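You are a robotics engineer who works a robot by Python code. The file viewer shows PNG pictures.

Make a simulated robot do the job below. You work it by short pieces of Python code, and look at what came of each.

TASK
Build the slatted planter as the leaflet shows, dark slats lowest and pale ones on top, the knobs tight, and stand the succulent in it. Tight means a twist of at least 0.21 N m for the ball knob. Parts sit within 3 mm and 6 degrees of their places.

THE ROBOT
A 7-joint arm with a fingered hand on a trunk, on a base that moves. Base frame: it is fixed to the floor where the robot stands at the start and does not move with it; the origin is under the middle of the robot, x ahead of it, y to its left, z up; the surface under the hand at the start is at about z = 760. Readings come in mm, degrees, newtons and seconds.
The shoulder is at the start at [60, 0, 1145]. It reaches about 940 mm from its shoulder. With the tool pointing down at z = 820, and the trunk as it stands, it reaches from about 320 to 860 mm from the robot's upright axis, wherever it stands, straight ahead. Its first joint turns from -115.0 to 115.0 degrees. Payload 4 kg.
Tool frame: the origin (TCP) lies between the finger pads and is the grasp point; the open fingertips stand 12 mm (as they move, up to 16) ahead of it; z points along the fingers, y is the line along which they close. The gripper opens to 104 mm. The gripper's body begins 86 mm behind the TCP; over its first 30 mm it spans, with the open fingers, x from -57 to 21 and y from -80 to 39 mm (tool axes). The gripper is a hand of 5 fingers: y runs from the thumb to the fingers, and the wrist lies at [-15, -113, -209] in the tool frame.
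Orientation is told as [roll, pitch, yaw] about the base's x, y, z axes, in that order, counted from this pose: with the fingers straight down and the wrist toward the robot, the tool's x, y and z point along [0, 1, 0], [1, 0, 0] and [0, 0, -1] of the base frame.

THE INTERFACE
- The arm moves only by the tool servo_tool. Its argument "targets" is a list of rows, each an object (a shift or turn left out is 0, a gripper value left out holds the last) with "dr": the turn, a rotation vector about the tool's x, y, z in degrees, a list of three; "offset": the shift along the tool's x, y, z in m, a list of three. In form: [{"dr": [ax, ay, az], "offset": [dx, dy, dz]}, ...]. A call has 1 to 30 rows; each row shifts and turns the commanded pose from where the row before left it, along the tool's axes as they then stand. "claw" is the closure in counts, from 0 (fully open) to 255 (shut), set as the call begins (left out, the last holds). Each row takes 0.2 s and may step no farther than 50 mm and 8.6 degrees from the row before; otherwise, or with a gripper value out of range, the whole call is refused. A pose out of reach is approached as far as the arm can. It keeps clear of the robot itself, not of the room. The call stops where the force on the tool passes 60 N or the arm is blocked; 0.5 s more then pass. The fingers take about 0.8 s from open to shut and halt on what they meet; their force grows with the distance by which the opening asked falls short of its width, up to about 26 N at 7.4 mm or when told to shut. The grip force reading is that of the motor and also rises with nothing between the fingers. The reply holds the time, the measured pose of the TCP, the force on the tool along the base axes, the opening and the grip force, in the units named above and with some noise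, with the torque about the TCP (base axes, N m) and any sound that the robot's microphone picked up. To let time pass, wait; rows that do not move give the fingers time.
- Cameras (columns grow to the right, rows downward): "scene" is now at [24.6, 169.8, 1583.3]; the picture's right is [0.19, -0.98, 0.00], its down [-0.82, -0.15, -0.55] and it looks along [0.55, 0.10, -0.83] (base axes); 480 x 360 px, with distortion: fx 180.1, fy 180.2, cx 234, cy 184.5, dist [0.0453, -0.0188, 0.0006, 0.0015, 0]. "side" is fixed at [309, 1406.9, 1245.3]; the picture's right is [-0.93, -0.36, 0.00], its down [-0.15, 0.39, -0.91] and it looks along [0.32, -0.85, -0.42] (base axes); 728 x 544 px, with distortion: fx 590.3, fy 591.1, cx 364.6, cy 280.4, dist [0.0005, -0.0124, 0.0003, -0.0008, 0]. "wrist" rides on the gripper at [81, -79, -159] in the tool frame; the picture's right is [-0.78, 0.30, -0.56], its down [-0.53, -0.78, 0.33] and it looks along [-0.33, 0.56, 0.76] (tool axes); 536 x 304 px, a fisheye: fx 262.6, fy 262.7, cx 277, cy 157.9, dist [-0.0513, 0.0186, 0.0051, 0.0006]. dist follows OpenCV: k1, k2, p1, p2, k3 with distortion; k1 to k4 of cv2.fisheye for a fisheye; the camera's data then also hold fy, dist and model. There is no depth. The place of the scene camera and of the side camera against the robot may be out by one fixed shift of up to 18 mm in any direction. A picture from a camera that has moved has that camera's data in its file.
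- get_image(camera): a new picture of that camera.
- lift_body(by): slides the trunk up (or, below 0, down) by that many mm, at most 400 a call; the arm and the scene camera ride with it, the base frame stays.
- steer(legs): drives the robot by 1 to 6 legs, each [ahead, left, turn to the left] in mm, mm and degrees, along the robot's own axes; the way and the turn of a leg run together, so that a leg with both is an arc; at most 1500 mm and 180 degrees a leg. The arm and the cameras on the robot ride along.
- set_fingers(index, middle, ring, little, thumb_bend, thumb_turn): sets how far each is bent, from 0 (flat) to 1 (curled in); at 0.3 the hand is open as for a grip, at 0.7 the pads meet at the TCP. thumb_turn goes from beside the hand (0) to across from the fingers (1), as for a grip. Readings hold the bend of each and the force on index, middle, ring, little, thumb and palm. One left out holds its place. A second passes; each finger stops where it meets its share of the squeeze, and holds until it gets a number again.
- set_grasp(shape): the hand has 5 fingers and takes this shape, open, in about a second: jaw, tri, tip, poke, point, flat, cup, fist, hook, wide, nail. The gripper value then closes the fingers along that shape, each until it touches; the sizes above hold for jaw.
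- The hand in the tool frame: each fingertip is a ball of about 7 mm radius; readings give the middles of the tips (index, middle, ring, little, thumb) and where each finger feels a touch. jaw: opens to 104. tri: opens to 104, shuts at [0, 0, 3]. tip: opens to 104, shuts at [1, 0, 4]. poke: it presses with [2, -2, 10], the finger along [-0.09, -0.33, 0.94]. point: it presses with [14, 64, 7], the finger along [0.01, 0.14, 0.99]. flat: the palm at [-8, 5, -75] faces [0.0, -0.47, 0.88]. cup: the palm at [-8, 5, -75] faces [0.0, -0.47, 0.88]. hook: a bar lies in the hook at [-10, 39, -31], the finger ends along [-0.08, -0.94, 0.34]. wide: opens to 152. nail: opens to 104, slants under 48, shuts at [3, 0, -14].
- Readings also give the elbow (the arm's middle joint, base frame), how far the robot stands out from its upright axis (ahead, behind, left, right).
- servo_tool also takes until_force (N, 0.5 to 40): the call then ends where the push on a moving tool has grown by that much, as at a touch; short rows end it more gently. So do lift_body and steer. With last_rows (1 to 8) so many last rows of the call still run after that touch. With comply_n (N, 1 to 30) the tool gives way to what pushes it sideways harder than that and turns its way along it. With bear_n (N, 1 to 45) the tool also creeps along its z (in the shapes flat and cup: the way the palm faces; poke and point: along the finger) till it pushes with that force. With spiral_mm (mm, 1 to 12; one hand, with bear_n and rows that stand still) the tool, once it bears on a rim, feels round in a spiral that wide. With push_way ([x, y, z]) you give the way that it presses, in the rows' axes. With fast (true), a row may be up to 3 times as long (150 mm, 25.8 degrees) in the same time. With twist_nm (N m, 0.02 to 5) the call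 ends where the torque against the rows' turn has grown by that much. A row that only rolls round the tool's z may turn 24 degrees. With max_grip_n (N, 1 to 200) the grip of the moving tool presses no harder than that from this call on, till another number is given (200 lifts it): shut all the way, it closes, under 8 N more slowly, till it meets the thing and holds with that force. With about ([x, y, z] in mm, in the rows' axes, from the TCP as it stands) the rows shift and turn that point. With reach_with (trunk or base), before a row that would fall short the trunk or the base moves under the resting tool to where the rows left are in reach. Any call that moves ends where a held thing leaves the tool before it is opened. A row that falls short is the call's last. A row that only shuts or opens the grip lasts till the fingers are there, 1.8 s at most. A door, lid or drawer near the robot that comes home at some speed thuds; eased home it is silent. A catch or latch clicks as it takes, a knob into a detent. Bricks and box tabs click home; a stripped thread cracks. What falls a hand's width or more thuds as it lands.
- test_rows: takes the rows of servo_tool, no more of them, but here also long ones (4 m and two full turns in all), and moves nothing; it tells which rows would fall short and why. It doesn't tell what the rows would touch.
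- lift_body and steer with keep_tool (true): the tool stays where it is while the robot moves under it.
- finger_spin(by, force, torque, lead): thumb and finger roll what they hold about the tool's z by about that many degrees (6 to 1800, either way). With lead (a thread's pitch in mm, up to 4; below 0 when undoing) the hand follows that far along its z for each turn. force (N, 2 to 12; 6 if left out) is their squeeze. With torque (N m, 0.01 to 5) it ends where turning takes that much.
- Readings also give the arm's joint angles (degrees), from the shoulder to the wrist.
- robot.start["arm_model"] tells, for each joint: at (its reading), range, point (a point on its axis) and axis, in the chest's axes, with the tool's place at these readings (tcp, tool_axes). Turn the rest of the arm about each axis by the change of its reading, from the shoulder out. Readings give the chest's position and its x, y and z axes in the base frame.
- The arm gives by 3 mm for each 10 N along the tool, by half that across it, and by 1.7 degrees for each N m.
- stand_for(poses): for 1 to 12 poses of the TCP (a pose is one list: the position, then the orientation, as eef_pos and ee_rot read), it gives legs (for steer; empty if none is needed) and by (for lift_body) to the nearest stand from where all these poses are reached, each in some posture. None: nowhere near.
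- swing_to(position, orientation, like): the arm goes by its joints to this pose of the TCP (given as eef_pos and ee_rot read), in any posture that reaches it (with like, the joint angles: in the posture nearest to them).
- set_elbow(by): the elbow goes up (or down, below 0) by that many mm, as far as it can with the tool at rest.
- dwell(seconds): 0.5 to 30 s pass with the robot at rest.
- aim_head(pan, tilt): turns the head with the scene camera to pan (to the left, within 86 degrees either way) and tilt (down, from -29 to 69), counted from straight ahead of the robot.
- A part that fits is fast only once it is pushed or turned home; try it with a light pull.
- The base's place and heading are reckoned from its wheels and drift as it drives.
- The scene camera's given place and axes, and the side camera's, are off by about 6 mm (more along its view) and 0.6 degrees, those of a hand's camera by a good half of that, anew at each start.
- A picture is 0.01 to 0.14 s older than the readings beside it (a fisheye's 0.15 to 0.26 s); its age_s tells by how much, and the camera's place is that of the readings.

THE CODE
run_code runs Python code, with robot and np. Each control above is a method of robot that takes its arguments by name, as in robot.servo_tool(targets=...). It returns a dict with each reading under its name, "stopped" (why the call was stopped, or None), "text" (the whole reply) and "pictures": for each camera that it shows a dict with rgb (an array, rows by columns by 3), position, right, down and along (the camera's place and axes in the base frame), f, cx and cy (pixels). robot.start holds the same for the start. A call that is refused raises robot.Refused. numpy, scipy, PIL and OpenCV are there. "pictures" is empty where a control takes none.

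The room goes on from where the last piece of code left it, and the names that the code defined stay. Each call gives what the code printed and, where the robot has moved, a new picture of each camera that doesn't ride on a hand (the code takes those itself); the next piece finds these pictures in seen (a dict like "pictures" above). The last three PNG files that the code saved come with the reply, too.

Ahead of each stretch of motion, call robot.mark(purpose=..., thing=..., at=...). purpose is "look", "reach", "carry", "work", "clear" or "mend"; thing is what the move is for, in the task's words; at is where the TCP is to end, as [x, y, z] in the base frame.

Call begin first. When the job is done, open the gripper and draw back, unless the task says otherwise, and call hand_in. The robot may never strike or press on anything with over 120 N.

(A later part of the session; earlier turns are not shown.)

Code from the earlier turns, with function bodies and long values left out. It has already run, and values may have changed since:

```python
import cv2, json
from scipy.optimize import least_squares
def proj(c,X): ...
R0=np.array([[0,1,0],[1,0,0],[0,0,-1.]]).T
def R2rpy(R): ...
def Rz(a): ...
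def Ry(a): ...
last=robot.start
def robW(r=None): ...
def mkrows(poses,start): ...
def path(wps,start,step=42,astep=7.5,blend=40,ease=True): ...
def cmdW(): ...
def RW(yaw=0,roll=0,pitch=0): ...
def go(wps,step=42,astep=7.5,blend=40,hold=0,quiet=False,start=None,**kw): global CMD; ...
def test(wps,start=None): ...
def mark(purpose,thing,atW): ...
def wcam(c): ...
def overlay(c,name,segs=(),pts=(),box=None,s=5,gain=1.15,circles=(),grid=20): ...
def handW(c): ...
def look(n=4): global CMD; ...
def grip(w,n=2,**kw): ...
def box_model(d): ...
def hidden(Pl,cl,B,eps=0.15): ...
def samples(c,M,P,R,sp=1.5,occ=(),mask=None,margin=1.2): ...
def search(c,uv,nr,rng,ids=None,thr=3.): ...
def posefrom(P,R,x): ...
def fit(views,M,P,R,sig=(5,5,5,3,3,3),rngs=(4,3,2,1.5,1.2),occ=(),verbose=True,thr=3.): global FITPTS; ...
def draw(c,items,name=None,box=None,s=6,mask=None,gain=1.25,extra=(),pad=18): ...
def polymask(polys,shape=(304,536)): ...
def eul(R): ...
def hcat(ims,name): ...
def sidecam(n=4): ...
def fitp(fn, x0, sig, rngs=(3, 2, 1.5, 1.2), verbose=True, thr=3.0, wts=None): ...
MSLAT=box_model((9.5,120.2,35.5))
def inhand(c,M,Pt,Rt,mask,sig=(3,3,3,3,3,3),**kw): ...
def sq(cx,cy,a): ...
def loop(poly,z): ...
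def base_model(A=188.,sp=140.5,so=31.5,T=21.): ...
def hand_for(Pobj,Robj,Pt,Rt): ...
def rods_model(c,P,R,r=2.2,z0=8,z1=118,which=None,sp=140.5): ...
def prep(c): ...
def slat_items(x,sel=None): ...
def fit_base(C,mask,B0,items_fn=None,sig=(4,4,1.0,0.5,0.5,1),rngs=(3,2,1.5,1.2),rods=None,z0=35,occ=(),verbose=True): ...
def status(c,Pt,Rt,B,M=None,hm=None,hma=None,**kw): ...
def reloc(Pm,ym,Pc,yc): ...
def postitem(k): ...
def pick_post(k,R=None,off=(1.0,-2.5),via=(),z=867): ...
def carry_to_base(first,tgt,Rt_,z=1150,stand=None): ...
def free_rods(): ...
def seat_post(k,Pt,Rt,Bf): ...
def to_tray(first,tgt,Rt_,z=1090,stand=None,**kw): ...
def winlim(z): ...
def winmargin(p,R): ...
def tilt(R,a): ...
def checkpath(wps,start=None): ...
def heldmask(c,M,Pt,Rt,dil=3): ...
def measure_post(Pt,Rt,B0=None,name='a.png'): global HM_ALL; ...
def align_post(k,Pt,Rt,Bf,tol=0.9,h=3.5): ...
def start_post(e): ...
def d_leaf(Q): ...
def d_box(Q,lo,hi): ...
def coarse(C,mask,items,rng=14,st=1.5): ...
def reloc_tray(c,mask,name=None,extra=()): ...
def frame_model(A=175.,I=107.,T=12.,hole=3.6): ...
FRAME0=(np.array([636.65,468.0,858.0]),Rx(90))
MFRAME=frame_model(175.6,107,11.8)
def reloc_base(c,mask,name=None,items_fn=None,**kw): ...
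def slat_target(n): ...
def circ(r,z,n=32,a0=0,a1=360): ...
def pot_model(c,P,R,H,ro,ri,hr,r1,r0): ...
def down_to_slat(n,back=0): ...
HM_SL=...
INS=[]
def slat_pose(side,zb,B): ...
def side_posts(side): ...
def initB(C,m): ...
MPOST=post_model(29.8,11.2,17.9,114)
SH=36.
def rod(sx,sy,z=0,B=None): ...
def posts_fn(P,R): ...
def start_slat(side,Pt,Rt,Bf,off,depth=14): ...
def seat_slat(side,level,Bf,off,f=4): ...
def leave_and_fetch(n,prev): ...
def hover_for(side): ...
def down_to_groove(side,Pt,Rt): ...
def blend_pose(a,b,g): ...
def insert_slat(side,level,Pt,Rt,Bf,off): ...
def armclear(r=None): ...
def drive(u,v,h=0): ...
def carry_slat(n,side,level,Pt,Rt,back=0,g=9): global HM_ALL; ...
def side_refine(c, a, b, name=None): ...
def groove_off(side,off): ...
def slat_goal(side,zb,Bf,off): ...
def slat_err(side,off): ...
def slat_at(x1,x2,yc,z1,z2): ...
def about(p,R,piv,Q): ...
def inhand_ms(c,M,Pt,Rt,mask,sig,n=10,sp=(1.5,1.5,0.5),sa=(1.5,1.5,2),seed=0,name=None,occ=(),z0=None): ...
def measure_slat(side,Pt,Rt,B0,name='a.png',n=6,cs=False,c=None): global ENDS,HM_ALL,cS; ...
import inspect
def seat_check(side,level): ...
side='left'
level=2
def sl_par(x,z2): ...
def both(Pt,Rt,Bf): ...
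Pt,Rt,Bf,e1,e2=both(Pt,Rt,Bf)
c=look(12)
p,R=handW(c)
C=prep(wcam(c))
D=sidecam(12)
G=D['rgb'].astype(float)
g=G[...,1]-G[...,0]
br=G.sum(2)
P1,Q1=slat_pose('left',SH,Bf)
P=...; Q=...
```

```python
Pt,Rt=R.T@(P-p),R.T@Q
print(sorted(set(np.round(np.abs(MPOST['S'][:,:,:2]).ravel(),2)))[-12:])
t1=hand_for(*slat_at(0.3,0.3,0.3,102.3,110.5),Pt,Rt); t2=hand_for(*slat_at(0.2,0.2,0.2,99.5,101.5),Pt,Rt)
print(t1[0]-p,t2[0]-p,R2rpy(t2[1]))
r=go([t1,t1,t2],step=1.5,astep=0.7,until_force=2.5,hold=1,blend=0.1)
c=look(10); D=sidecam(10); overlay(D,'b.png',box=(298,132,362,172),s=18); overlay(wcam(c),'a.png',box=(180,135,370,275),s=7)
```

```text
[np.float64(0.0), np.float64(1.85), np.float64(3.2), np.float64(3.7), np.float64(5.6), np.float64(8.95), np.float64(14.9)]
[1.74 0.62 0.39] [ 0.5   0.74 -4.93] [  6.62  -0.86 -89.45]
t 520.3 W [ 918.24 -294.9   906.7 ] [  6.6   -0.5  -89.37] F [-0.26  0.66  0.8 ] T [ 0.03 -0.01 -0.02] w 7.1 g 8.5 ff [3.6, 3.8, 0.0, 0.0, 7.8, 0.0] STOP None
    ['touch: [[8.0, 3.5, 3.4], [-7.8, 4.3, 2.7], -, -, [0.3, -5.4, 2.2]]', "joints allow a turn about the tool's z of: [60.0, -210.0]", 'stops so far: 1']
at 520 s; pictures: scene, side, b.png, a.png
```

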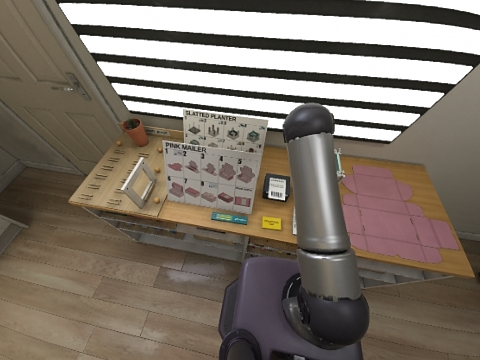

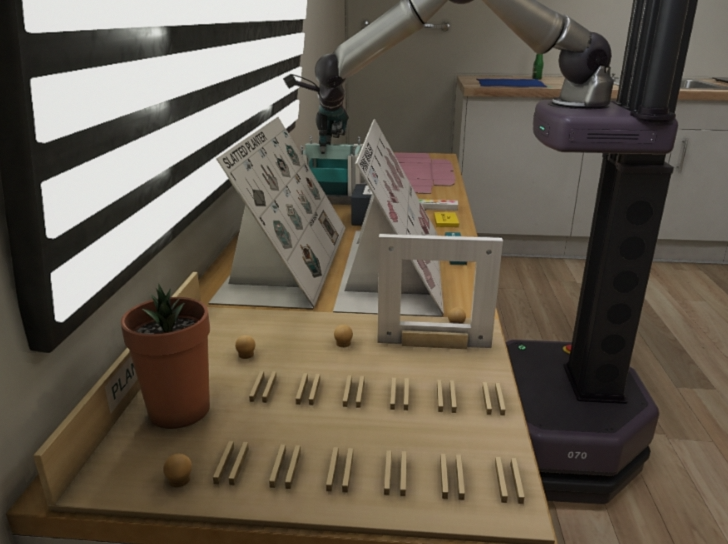

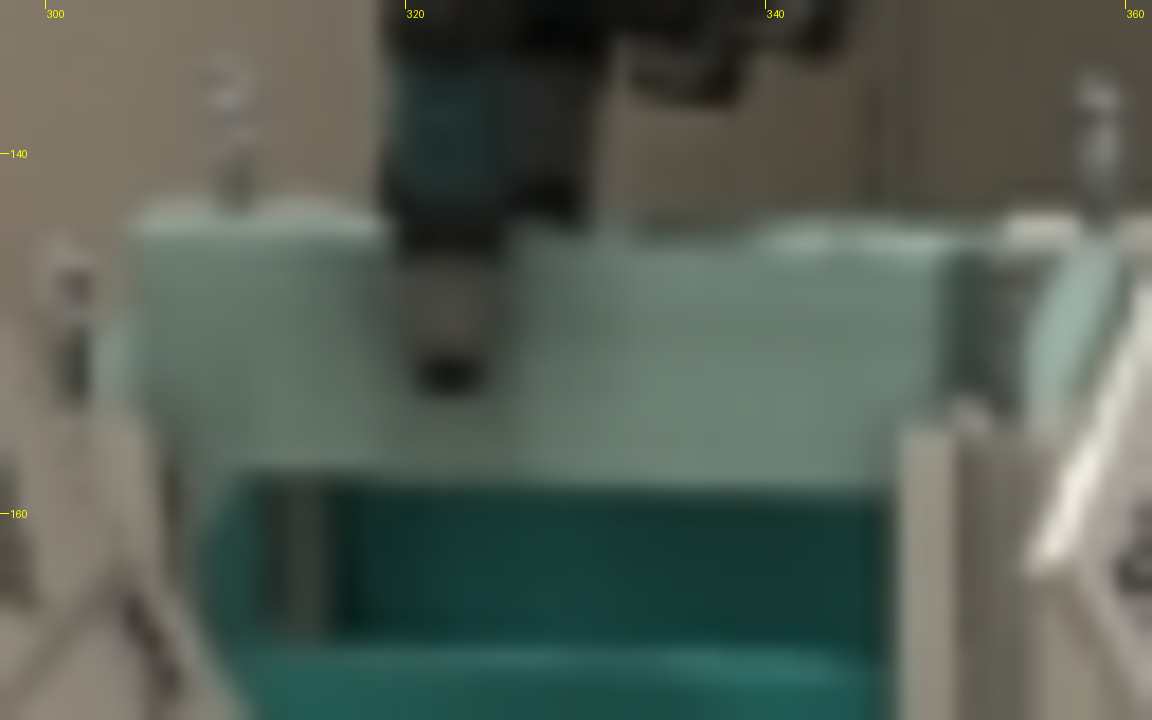

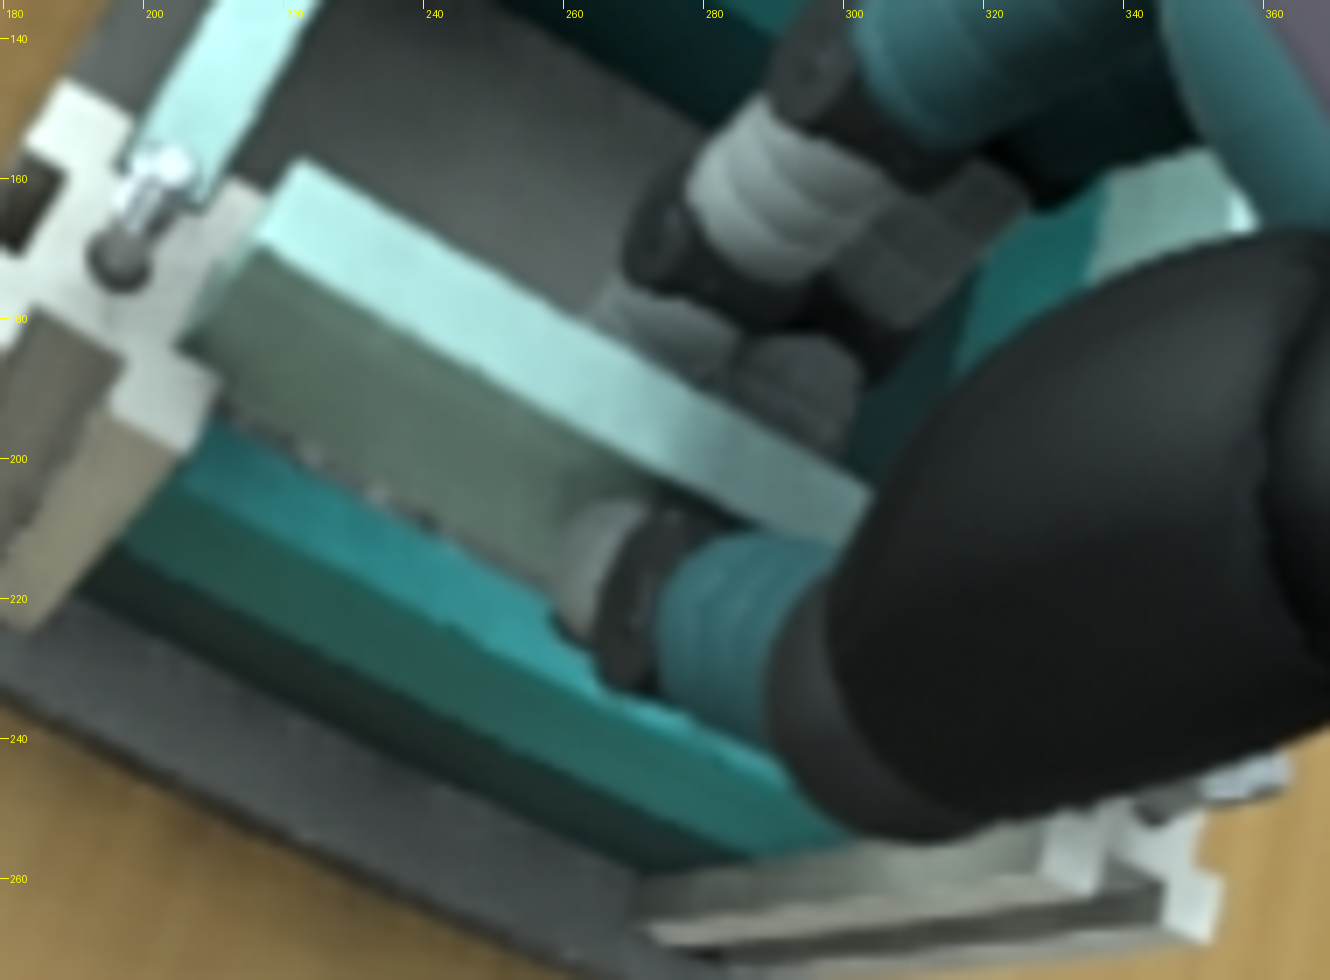

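```python
p,R=cmdW(); mark('carry','pale slat',p+[-0.5,0,-27])
r=go([(p+[-0.5,0,-8],R),(p+[-0.5,0,-34],R)],step=6,until_force=4,blend=5)
seat_check(side,level)
D=sidecam(10); overlay(D,'b.png',box=(292,132,366,200),s=14)
```

```text
t 522.5 W [ 916.79 -295.47  879.9 ] [  6.6   -0.5  -89.47] F [0.64 1.47 0.6 ] T [ 0.01 -0.04  0.02] w 7.9 g 9.3 ff [3.7, 3.8, 0.0, 0.0, 8.2, 0.0] STOP stopped in row 7: the force on the tool changed by as much as was asked; the commanded pose now lies on the row's line, as far along as the tool got
    ['touch: [[7.2, 3.7, 3.7], [-7.8, 3.7, 3.1], -, -, [0.0, -5.5, 2.9]]', "joints allow a turn about the tool's z of: [60.0, -210.0]", 'stops so far: 1', "stopped in row 7: the force on the tool changed by as much as was asked; the commanded pose now lies on the row's line, as far along as the tool got"]
vision: slat bottom 73.2
at 522 s; pictures: scene, side, a.png, b.png
```

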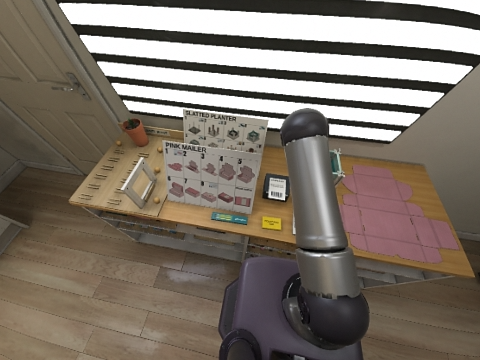

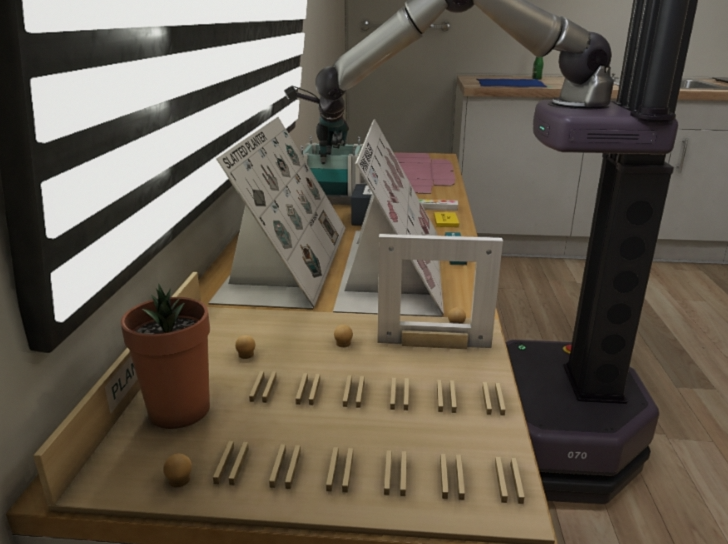

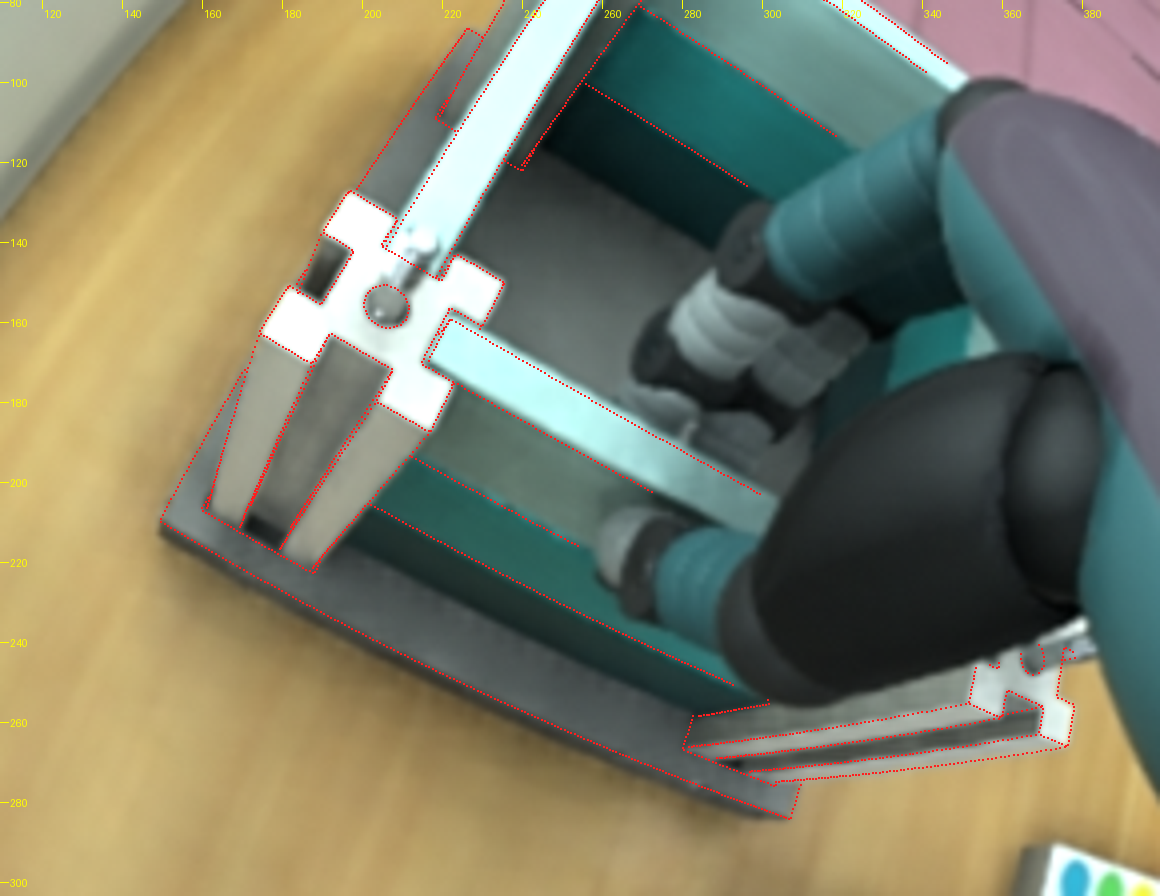

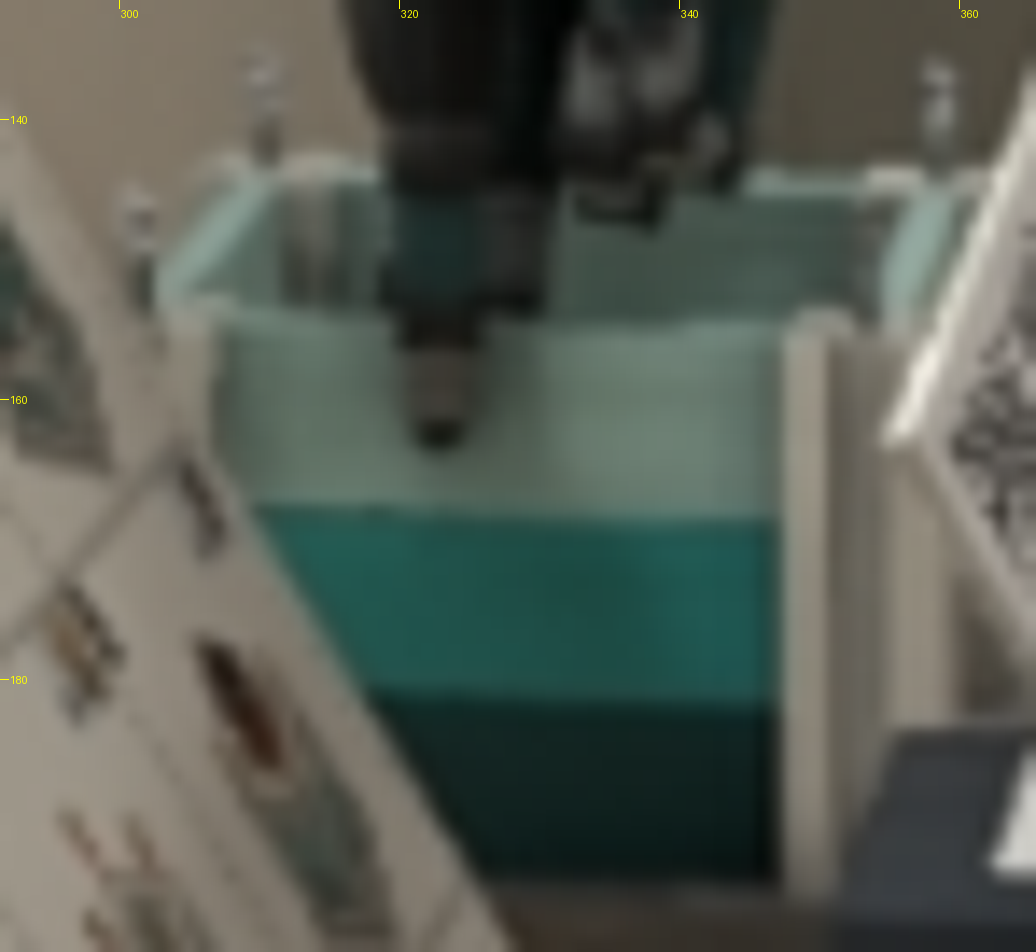

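```python
INS.append((side,level))
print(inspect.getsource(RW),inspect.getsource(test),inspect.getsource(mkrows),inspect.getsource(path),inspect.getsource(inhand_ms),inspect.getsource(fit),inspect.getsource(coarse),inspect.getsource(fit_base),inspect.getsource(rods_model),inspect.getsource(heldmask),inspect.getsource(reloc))
print([k for k in last.keys()]); print(last['text'])
RP=lambda ps,th: Rz(ps)@Ry(th)@R0
print(RP(90,90).round(2))
rob=robW()
for stand in ((200,480),(200,560),(170,600)):
    sh=np.array([rob[0]-stand[0],rob[1]-stand[1],0]); p,R=cmdW()
    wps=[([p[0],p[1],945],R),([800,-220,1080],RW(-35)),(np.array([680,550,1100])+sh,RP(35,25)),(np.array([650,560,1100])+sh,RP(65,55)),(np.array([637,560,1020])+sh,RP(90,90)),(np.array([637,550,929])+sh,RP(90,90)),(np.array([637,471,929])+sh,RP(90,90)),(np.array([637,471,980])+sh,RP(90,90)),(np.array([640,490,1050])+sh,RP(65,55)),(np.array([680,490,1100])+sh,RP(35,20)),(np.array([720,450,1100])+sh,RP(0,0))]
    print(stand,robot.test_rows(targets=mkrows([(np.array(a,float),b) for a,b in wps],cmdW()))['text'])
```

```text
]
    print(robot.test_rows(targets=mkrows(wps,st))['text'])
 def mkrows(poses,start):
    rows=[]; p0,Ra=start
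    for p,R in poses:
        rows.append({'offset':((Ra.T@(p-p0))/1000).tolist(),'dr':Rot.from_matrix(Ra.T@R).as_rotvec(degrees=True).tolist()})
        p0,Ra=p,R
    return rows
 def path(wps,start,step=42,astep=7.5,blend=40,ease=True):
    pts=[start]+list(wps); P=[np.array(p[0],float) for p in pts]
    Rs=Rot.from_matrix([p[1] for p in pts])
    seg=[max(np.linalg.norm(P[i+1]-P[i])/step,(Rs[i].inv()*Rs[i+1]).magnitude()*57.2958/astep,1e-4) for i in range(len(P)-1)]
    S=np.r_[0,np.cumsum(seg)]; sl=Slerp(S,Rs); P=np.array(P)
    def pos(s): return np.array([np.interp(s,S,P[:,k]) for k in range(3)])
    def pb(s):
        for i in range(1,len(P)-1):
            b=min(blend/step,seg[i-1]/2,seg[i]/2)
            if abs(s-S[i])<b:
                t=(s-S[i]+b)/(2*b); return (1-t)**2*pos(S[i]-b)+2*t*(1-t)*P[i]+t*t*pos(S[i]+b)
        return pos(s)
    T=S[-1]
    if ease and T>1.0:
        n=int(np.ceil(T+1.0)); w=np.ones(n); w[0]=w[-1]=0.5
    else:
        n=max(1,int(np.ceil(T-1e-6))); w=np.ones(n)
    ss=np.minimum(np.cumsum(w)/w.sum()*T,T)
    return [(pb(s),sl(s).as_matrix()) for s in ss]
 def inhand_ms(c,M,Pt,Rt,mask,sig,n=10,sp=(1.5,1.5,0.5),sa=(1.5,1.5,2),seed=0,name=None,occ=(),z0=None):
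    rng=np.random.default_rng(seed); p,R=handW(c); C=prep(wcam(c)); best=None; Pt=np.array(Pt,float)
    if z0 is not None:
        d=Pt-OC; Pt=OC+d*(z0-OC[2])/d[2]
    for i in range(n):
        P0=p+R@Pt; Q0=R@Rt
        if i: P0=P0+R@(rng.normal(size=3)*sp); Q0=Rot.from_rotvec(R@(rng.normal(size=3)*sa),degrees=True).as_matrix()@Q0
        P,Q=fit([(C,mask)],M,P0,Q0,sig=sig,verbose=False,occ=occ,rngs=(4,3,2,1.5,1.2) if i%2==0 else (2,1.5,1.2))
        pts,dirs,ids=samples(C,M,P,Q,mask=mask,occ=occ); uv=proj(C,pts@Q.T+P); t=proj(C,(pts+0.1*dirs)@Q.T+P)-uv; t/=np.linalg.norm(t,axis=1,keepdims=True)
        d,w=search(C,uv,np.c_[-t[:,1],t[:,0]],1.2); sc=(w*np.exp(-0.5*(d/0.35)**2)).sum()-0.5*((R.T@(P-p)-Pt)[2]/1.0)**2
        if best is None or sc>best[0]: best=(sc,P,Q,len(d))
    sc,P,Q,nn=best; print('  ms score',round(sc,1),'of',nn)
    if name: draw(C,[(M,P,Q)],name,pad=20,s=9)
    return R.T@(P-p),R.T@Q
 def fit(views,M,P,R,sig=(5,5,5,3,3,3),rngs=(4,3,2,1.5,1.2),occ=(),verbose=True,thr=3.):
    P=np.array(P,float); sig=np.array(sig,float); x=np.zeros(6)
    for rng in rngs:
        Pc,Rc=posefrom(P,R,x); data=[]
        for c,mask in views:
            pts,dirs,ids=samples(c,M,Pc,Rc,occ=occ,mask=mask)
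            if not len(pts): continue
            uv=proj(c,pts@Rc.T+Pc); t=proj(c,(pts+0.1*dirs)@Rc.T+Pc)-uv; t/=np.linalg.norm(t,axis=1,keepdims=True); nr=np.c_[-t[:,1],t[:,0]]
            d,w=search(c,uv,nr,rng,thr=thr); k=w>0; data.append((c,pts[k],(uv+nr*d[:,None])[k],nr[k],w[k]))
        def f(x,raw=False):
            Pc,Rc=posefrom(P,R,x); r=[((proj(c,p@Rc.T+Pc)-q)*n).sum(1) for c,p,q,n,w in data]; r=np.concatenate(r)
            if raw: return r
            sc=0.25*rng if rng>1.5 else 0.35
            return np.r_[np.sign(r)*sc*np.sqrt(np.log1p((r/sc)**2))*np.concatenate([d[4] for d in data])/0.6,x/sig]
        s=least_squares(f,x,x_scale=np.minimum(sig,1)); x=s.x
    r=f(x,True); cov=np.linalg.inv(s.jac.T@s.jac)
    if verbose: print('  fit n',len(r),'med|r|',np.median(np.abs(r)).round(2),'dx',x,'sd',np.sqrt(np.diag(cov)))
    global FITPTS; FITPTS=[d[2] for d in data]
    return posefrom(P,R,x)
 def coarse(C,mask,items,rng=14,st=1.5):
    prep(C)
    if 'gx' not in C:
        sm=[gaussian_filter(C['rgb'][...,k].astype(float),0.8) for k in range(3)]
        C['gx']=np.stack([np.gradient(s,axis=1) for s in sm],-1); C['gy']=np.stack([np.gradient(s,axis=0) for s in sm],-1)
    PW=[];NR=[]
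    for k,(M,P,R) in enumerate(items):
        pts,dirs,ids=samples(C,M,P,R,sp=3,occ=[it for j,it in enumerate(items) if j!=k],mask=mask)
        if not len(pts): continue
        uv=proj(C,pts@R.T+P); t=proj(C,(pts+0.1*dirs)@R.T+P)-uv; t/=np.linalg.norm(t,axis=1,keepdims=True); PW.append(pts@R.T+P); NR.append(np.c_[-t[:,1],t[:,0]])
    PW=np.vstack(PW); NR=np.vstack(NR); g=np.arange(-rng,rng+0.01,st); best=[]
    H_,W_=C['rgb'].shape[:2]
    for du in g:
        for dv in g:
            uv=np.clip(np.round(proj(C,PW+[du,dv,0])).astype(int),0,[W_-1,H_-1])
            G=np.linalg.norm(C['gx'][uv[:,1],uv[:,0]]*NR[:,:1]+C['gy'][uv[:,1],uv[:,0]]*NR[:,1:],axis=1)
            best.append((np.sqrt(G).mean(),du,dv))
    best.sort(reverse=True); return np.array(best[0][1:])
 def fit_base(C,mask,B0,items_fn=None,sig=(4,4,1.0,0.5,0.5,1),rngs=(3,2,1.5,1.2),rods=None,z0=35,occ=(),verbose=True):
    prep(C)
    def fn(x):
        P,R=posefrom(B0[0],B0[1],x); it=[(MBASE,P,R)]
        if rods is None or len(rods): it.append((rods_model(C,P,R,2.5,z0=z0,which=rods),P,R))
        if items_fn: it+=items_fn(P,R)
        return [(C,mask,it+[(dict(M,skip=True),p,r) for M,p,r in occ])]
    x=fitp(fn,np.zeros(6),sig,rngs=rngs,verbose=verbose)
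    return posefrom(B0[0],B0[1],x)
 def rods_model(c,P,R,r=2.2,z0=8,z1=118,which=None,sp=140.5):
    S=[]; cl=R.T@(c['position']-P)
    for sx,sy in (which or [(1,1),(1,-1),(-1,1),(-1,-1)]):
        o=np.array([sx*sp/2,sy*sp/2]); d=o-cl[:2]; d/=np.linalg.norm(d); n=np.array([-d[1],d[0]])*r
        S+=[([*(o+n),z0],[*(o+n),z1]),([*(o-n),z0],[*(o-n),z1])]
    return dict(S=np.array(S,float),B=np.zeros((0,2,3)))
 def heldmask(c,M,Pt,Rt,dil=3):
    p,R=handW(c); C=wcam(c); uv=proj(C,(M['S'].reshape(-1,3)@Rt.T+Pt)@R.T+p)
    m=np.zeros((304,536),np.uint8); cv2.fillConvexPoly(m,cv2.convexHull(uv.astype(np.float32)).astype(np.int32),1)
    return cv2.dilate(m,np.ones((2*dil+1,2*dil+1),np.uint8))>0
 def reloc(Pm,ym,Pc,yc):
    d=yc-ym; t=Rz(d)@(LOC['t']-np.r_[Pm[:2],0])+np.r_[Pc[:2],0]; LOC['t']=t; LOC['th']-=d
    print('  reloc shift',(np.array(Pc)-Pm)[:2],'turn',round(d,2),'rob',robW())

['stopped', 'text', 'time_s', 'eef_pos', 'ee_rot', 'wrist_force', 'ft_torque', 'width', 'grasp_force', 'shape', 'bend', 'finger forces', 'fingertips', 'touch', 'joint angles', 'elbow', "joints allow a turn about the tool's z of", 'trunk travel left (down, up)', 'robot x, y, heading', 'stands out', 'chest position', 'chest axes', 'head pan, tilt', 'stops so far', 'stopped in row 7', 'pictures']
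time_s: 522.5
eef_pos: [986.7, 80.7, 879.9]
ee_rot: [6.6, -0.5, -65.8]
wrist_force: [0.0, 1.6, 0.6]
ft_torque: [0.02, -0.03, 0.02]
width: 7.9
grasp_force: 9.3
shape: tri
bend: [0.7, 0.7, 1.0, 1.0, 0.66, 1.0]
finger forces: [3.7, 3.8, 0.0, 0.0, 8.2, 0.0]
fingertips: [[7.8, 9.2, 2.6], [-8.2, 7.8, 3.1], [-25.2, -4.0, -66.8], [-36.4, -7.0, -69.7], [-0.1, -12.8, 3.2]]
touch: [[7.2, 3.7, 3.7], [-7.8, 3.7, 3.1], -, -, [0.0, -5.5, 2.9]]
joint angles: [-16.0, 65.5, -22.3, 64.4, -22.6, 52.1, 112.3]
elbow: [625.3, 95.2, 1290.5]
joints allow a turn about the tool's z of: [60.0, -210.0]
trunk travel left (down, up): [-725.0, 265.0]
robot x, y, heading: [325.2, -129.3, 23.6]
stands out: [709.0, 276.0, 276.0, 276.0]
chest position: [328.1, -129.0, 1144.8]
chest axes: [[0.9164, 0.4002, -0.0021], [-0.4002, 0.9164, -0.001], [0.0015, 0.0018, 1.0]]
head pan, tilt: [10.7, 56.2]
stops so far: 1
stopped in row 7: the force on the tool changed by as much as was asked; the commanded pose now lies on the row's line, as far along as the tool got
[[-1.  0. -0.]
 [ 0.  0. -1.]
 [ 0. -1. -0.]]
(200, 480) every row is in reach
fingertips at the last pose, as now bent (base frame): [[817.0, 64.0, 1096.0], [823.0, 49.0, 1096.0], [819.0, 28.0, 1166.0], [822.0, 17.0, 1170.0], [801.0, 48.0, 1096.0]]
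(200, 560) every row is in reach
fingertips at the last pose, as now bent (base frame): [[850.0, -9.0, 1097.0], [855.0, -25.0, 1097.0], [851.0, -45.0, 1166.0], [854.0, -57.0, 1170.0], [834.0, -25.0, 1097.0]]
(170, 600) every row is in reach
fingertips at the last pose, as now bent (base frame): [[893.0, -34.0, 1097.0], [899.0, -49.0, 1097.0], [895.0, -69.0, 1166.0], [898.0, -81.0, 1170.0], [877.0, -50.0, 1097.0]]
at 522 s; pictures: scene, side
```

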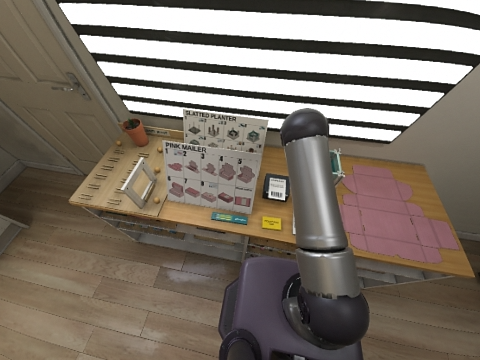

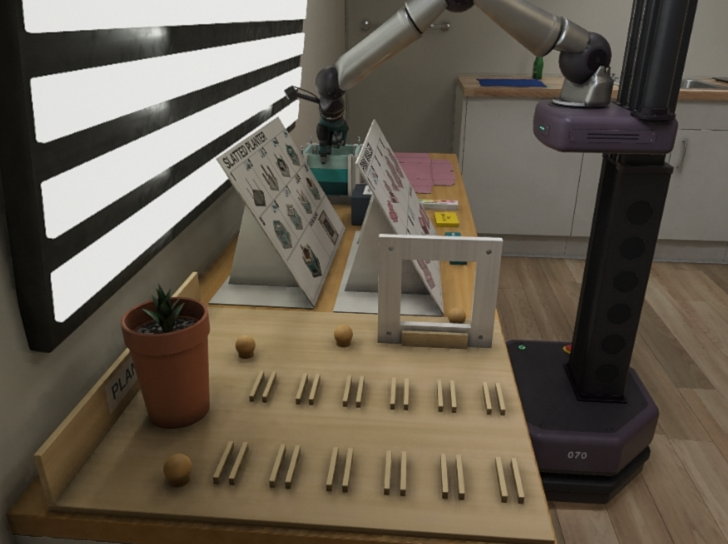

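```python
p,R=cmdW(); mark('clear','pale slat',[p[0],p[1],945])
r=grip(54,2); print(r['fingertips'])
p,R=cmdW(); GF=np.array([636.65,468+4,858+70.65]); mark('reach','top frame',GF)
stand=(200,480); rob=robW(); sh=np.array([rob[0]-stand[0],rob[1]-stand[1],0])
wps=[([p[0],p[1],945],R),([800,-220,1080],RW(-35)),(np.array([680,550,1100])+sh,RP(35,25))]
print(checkpath(wps))
r=go(wps,step=46,blend=60); assert not r['stopped']
r=drive(*stand); assert not r['stopped']
r=go([([650,565,1070],RP(65,55)),([637,565,985],RP(90,90)),([637,555,929],RP(90,90))],step=40,blend=40,hold=2); armclear(); print(r['fingertips'])
cF1=look(8); C=wcam(cF1); draw(C,[(MFRAME,*FRAME0)],'a.png',box=(0,0,536,304),s=3)
```

```text
t 524.4 W [ 915.76 -294.58  881.2 ] [  6.6   -0.5  -89.37] F [ 0.05 -0.13  0.3 ] T [-0.01  0.01 -0.02] w 53.5 g 0.1 ff [0.1, 0.0, 0.0, 0.0, 0.0, 0.1] STOP None
    ['mean force: [0.05, 0.3, 0.22]', "joints allow a turn about the tool's z of: [60.0, -210.0]", 'stops so far: 1']
[[8.6, 34.2, 4.4], [-7.9, 33.4, 2.9], [-25.2, -7.6, -55.3], [-35.6, -7.9, -62.7], [0.1, -34.6, 3.8]]
42.6
t 528.8 W [ 705.65 -152.69 1100.1 ] [ 0.2  24.7  35.43] F [-0.7  -0.35 -0.1 ] T [ 0.01 -0.02  0.  ] w 53.5 g 0.2 ff [0.1, 0.0, 0.0, 0.1, 0.0, 0.0] STOP None
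    ["joints allow a turn about the tool's z of: [150.0, -100.0]", 'stops so far: 1']
leg [-27.1 702.2   0.1] rob [202.05 471.18   0.23]
t 532.7 W [ 679.69  548.31 1099.4 ] [ 0.1  25.   35.73] F [-0.53  0.78  0.3 ] T [ 0.03 -0.01 -0.01] w 53.5 g 0.1 ff [0.1, 0.0, 0.0, 0.1, 0.0, 0.0] STOP None
    ['stops so far: 1']
t 536.6 W [636.57 554.54 928.3 ] [-91.1   89.8   -1.37] F [ 0.92 -1.39  0.1 ] T [-0.03  0.01  0.01] w 53.5 g 0.0 ff [0.0, 0.0, 0.0, 0.0, 0.0, 0.0] STOP None
    ['mean force: [0.67, 0.34, -0.46]', "joints allow a turn about the tool's z of: [190.0, -70.0]", 'stops so far: 1']
  elbow [ 514.51  624.32 1332.9 ] forearm axis to leaflets 381 448 joints [-30.2, 57.2, 8.5, 90.1, -47.4, 79.4, -22.7]
[[8.6, 34.2, 4.4], [-7.9, 33.4, 2.9], [-25.2, -7.6, -55.3], [-35.6, -7.9, -62.7], [0.1, -34.6, 3.8]]
at 537 s; pictures: scene, side, a.png
```

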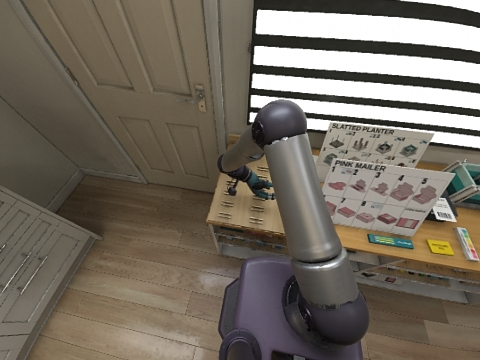

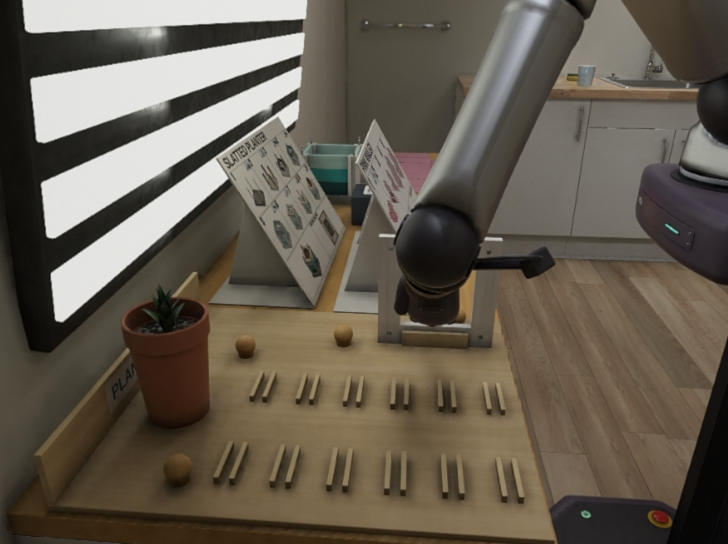

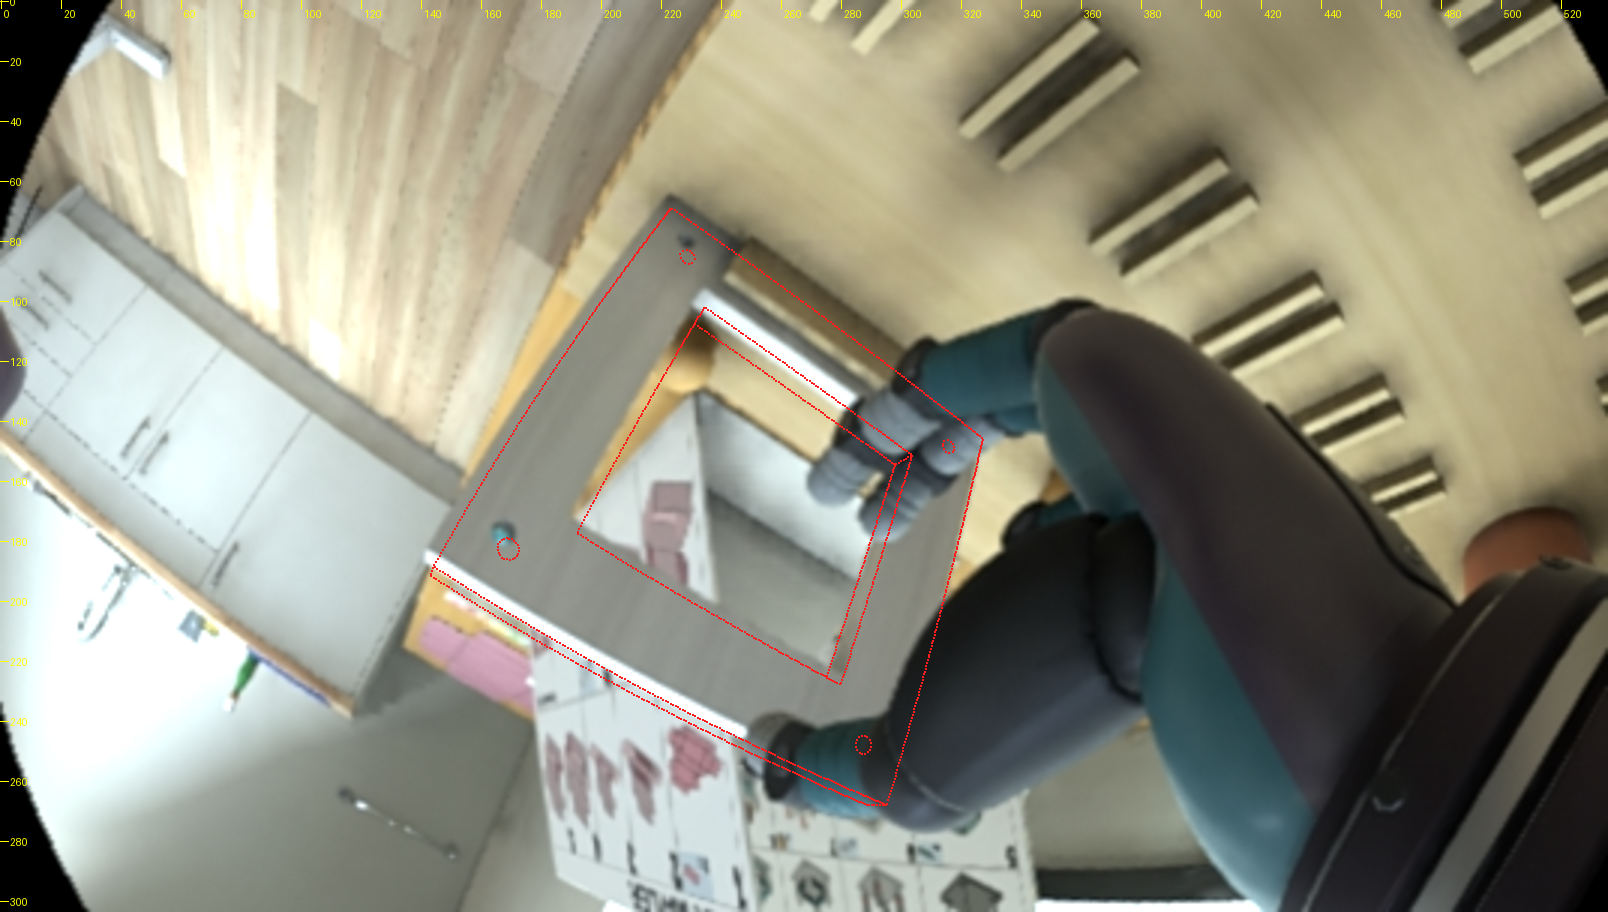

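```python
def polymask(*polys):
    m=np.zeros((304,536),np.uint8)
    for pl in polys: cv2.fillPoly(m,[np.array(pl,np.int32)],1)
    return m>0
HM54=polymask([(266,158),(276,134),(296,112),(345,97),(400,105),(536,170),(536,304),(400,304),(330,281),(285,279),(250,268),(245,245),(252,235),(295,233),(312,198),(335,176),(318,165),(300,183),(284,180),(280,171),(270,170)])
C=prep(wcam(cF1)); P0,Q0=FRAME0
def fr_pts(P,Q):
    L=np.array([[-70,70,-5.9],[-70,-70,-5.9],[-53.5,53.5,-5.9],[-87.8,87.8,-5.9],[-87.8,-87.8,-5.9],[-53.5,-53.5,-5.9]]); return L@Q.T+P
print(fr_pts(P0,Q0), proj(C,fr_pts(P0,Q0)))
obs=np.array([(167.5,177.5),(228.5,80.5),(190.5,171.5),(144,183),(222.5,65),(234,95.5)])
s=least_squares(lambda x:np.r_[(proj(C,fr_pts(P0+x[:3],Rz(x[3])@Q0))-obs).ravel(),x[2]/1.5,x[3]/0.7],np.zeros(4)); print(s.x,s.fun.round(1))
P,Q=fit([(C,HM54)],MFRAME,P0+s.x[:3],Rz(s.x[3])@Q0,sig=(4,4,2,1.5,0.7,1.5),rngs=(3,2,1.5,1.2)); print(P,eul(Q@Q0.T))
draw(C,[(MFRAME,P,Q)],'a.png',mask=HM54,box=(130,55,340,280),s=6)
p,R=handW(cF1); print(p,R.T@(P-p))
```

```text
[[566.65 473.9  928.  ]
 [566.65 473.9  788.  ]
 [583.15 473.9  911.5 ]
 [548.85 473.9  945.8 ]
 [548.85 473.9  770.2 ]
 [583.15 473.9  804.5 ]] [[169.32 182.45]
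 [228.81  85.39]
 [191.83 177.21]
 [144.03 188.35]
 [223.28  68.84]
 [234.42 101.92]]
[-3.69  4.74 -2.05  0.16] [ 0.4 -0.3  0.1  0.1  0.3  0.5 -1.9 -0.   0.6 -0.9  0.3  1.5 -1.4  0.2]
  fit n 518 med|r| 0.2 dx [-0.69  2.01  0.19 -0.11  0.22  0.11] sd [0.06 0.33 0.18 0.19 0.07 0.23]
[632.27 474.75 856.14] [-0.11  0.22  0.27]
[634.63 553.82 928.86] [ 2.23 72.76 79.04]
at 537 s; pictures: a.png
```

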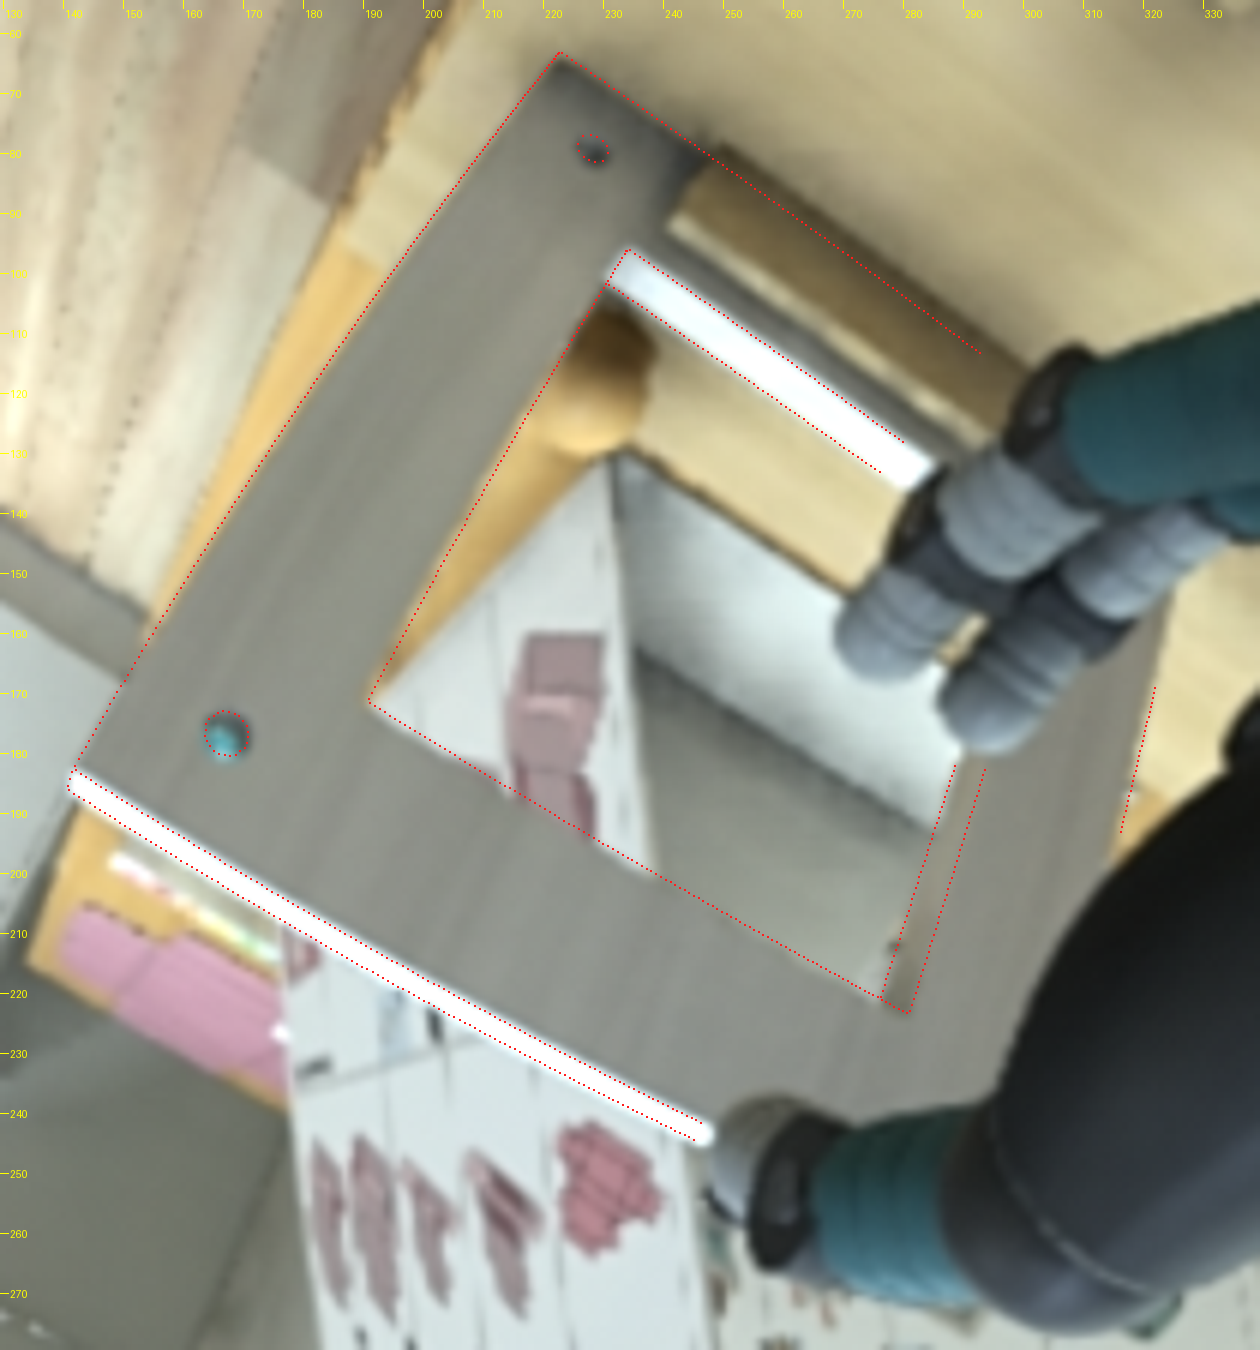

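```python
PF,QF=P,Q
Rg=(QF@Q0.T)@RP(90,90); pg=PF-Rg@np.array([0,70.3,3.2]); print(pg)
r=go([(pg-Rg@[0,0,25],Rg),(pg,Rg)],step=25,blend=10,hold=2)
cF2=look(8); C=prep(wcam(cF2)); p,R=handW(cF2)
P,Q=fit([(C,HM54)],MFRAME,PF,QF,sig=(3,3,3,1,0.7,1),rngs=(4,3,2,1.5,1.2)); print(P,eul(Q@Q0.T),R.T@(P-p))
draw(C,[(MFRAME,P,Q)],'a.png',mask=HM54,box=(140,10,400,280),s=5)
print(r['fingertips'])
```

```text
[632.52 478.08 926.43]
t 538.0 W [635.15 479.83 926.6 ] [  99.4    89.7  -170.37] F [ 0.77 -0.23  0.4 ] T [ 0.05 -0.02  0.  ] w 53.5 g 0.1 ff [0.0, 0.0, 0.0, 0.1, 0.0, 0.0] STOP None
    ['mean force: [0.27, -0.35, -0.22]', "joints allow a turn about the tool's z of: [220.0, -120.0]", 'stops so far: 1']
  fit n 401 med|r| 0.14 dx [ 3.04 -4.54 -2.73 -0.56  0.   -0.13] sd [0.05 0.4  0.26 0.21 0.06 0.19]
[635.31 470.2  853.41] [-0.67  0.22  0.14] [ 0.68 74.57  9.07]
[[8.6, 34.2, 4.4], [-7.9, 33.4, 2.9], [-25.2, -7.6, -55.3], [-35.6, -7.9, -62.7], [0.1, -34.6, 3.8]]
at 538 s; pictures: scene, side, a.png
```

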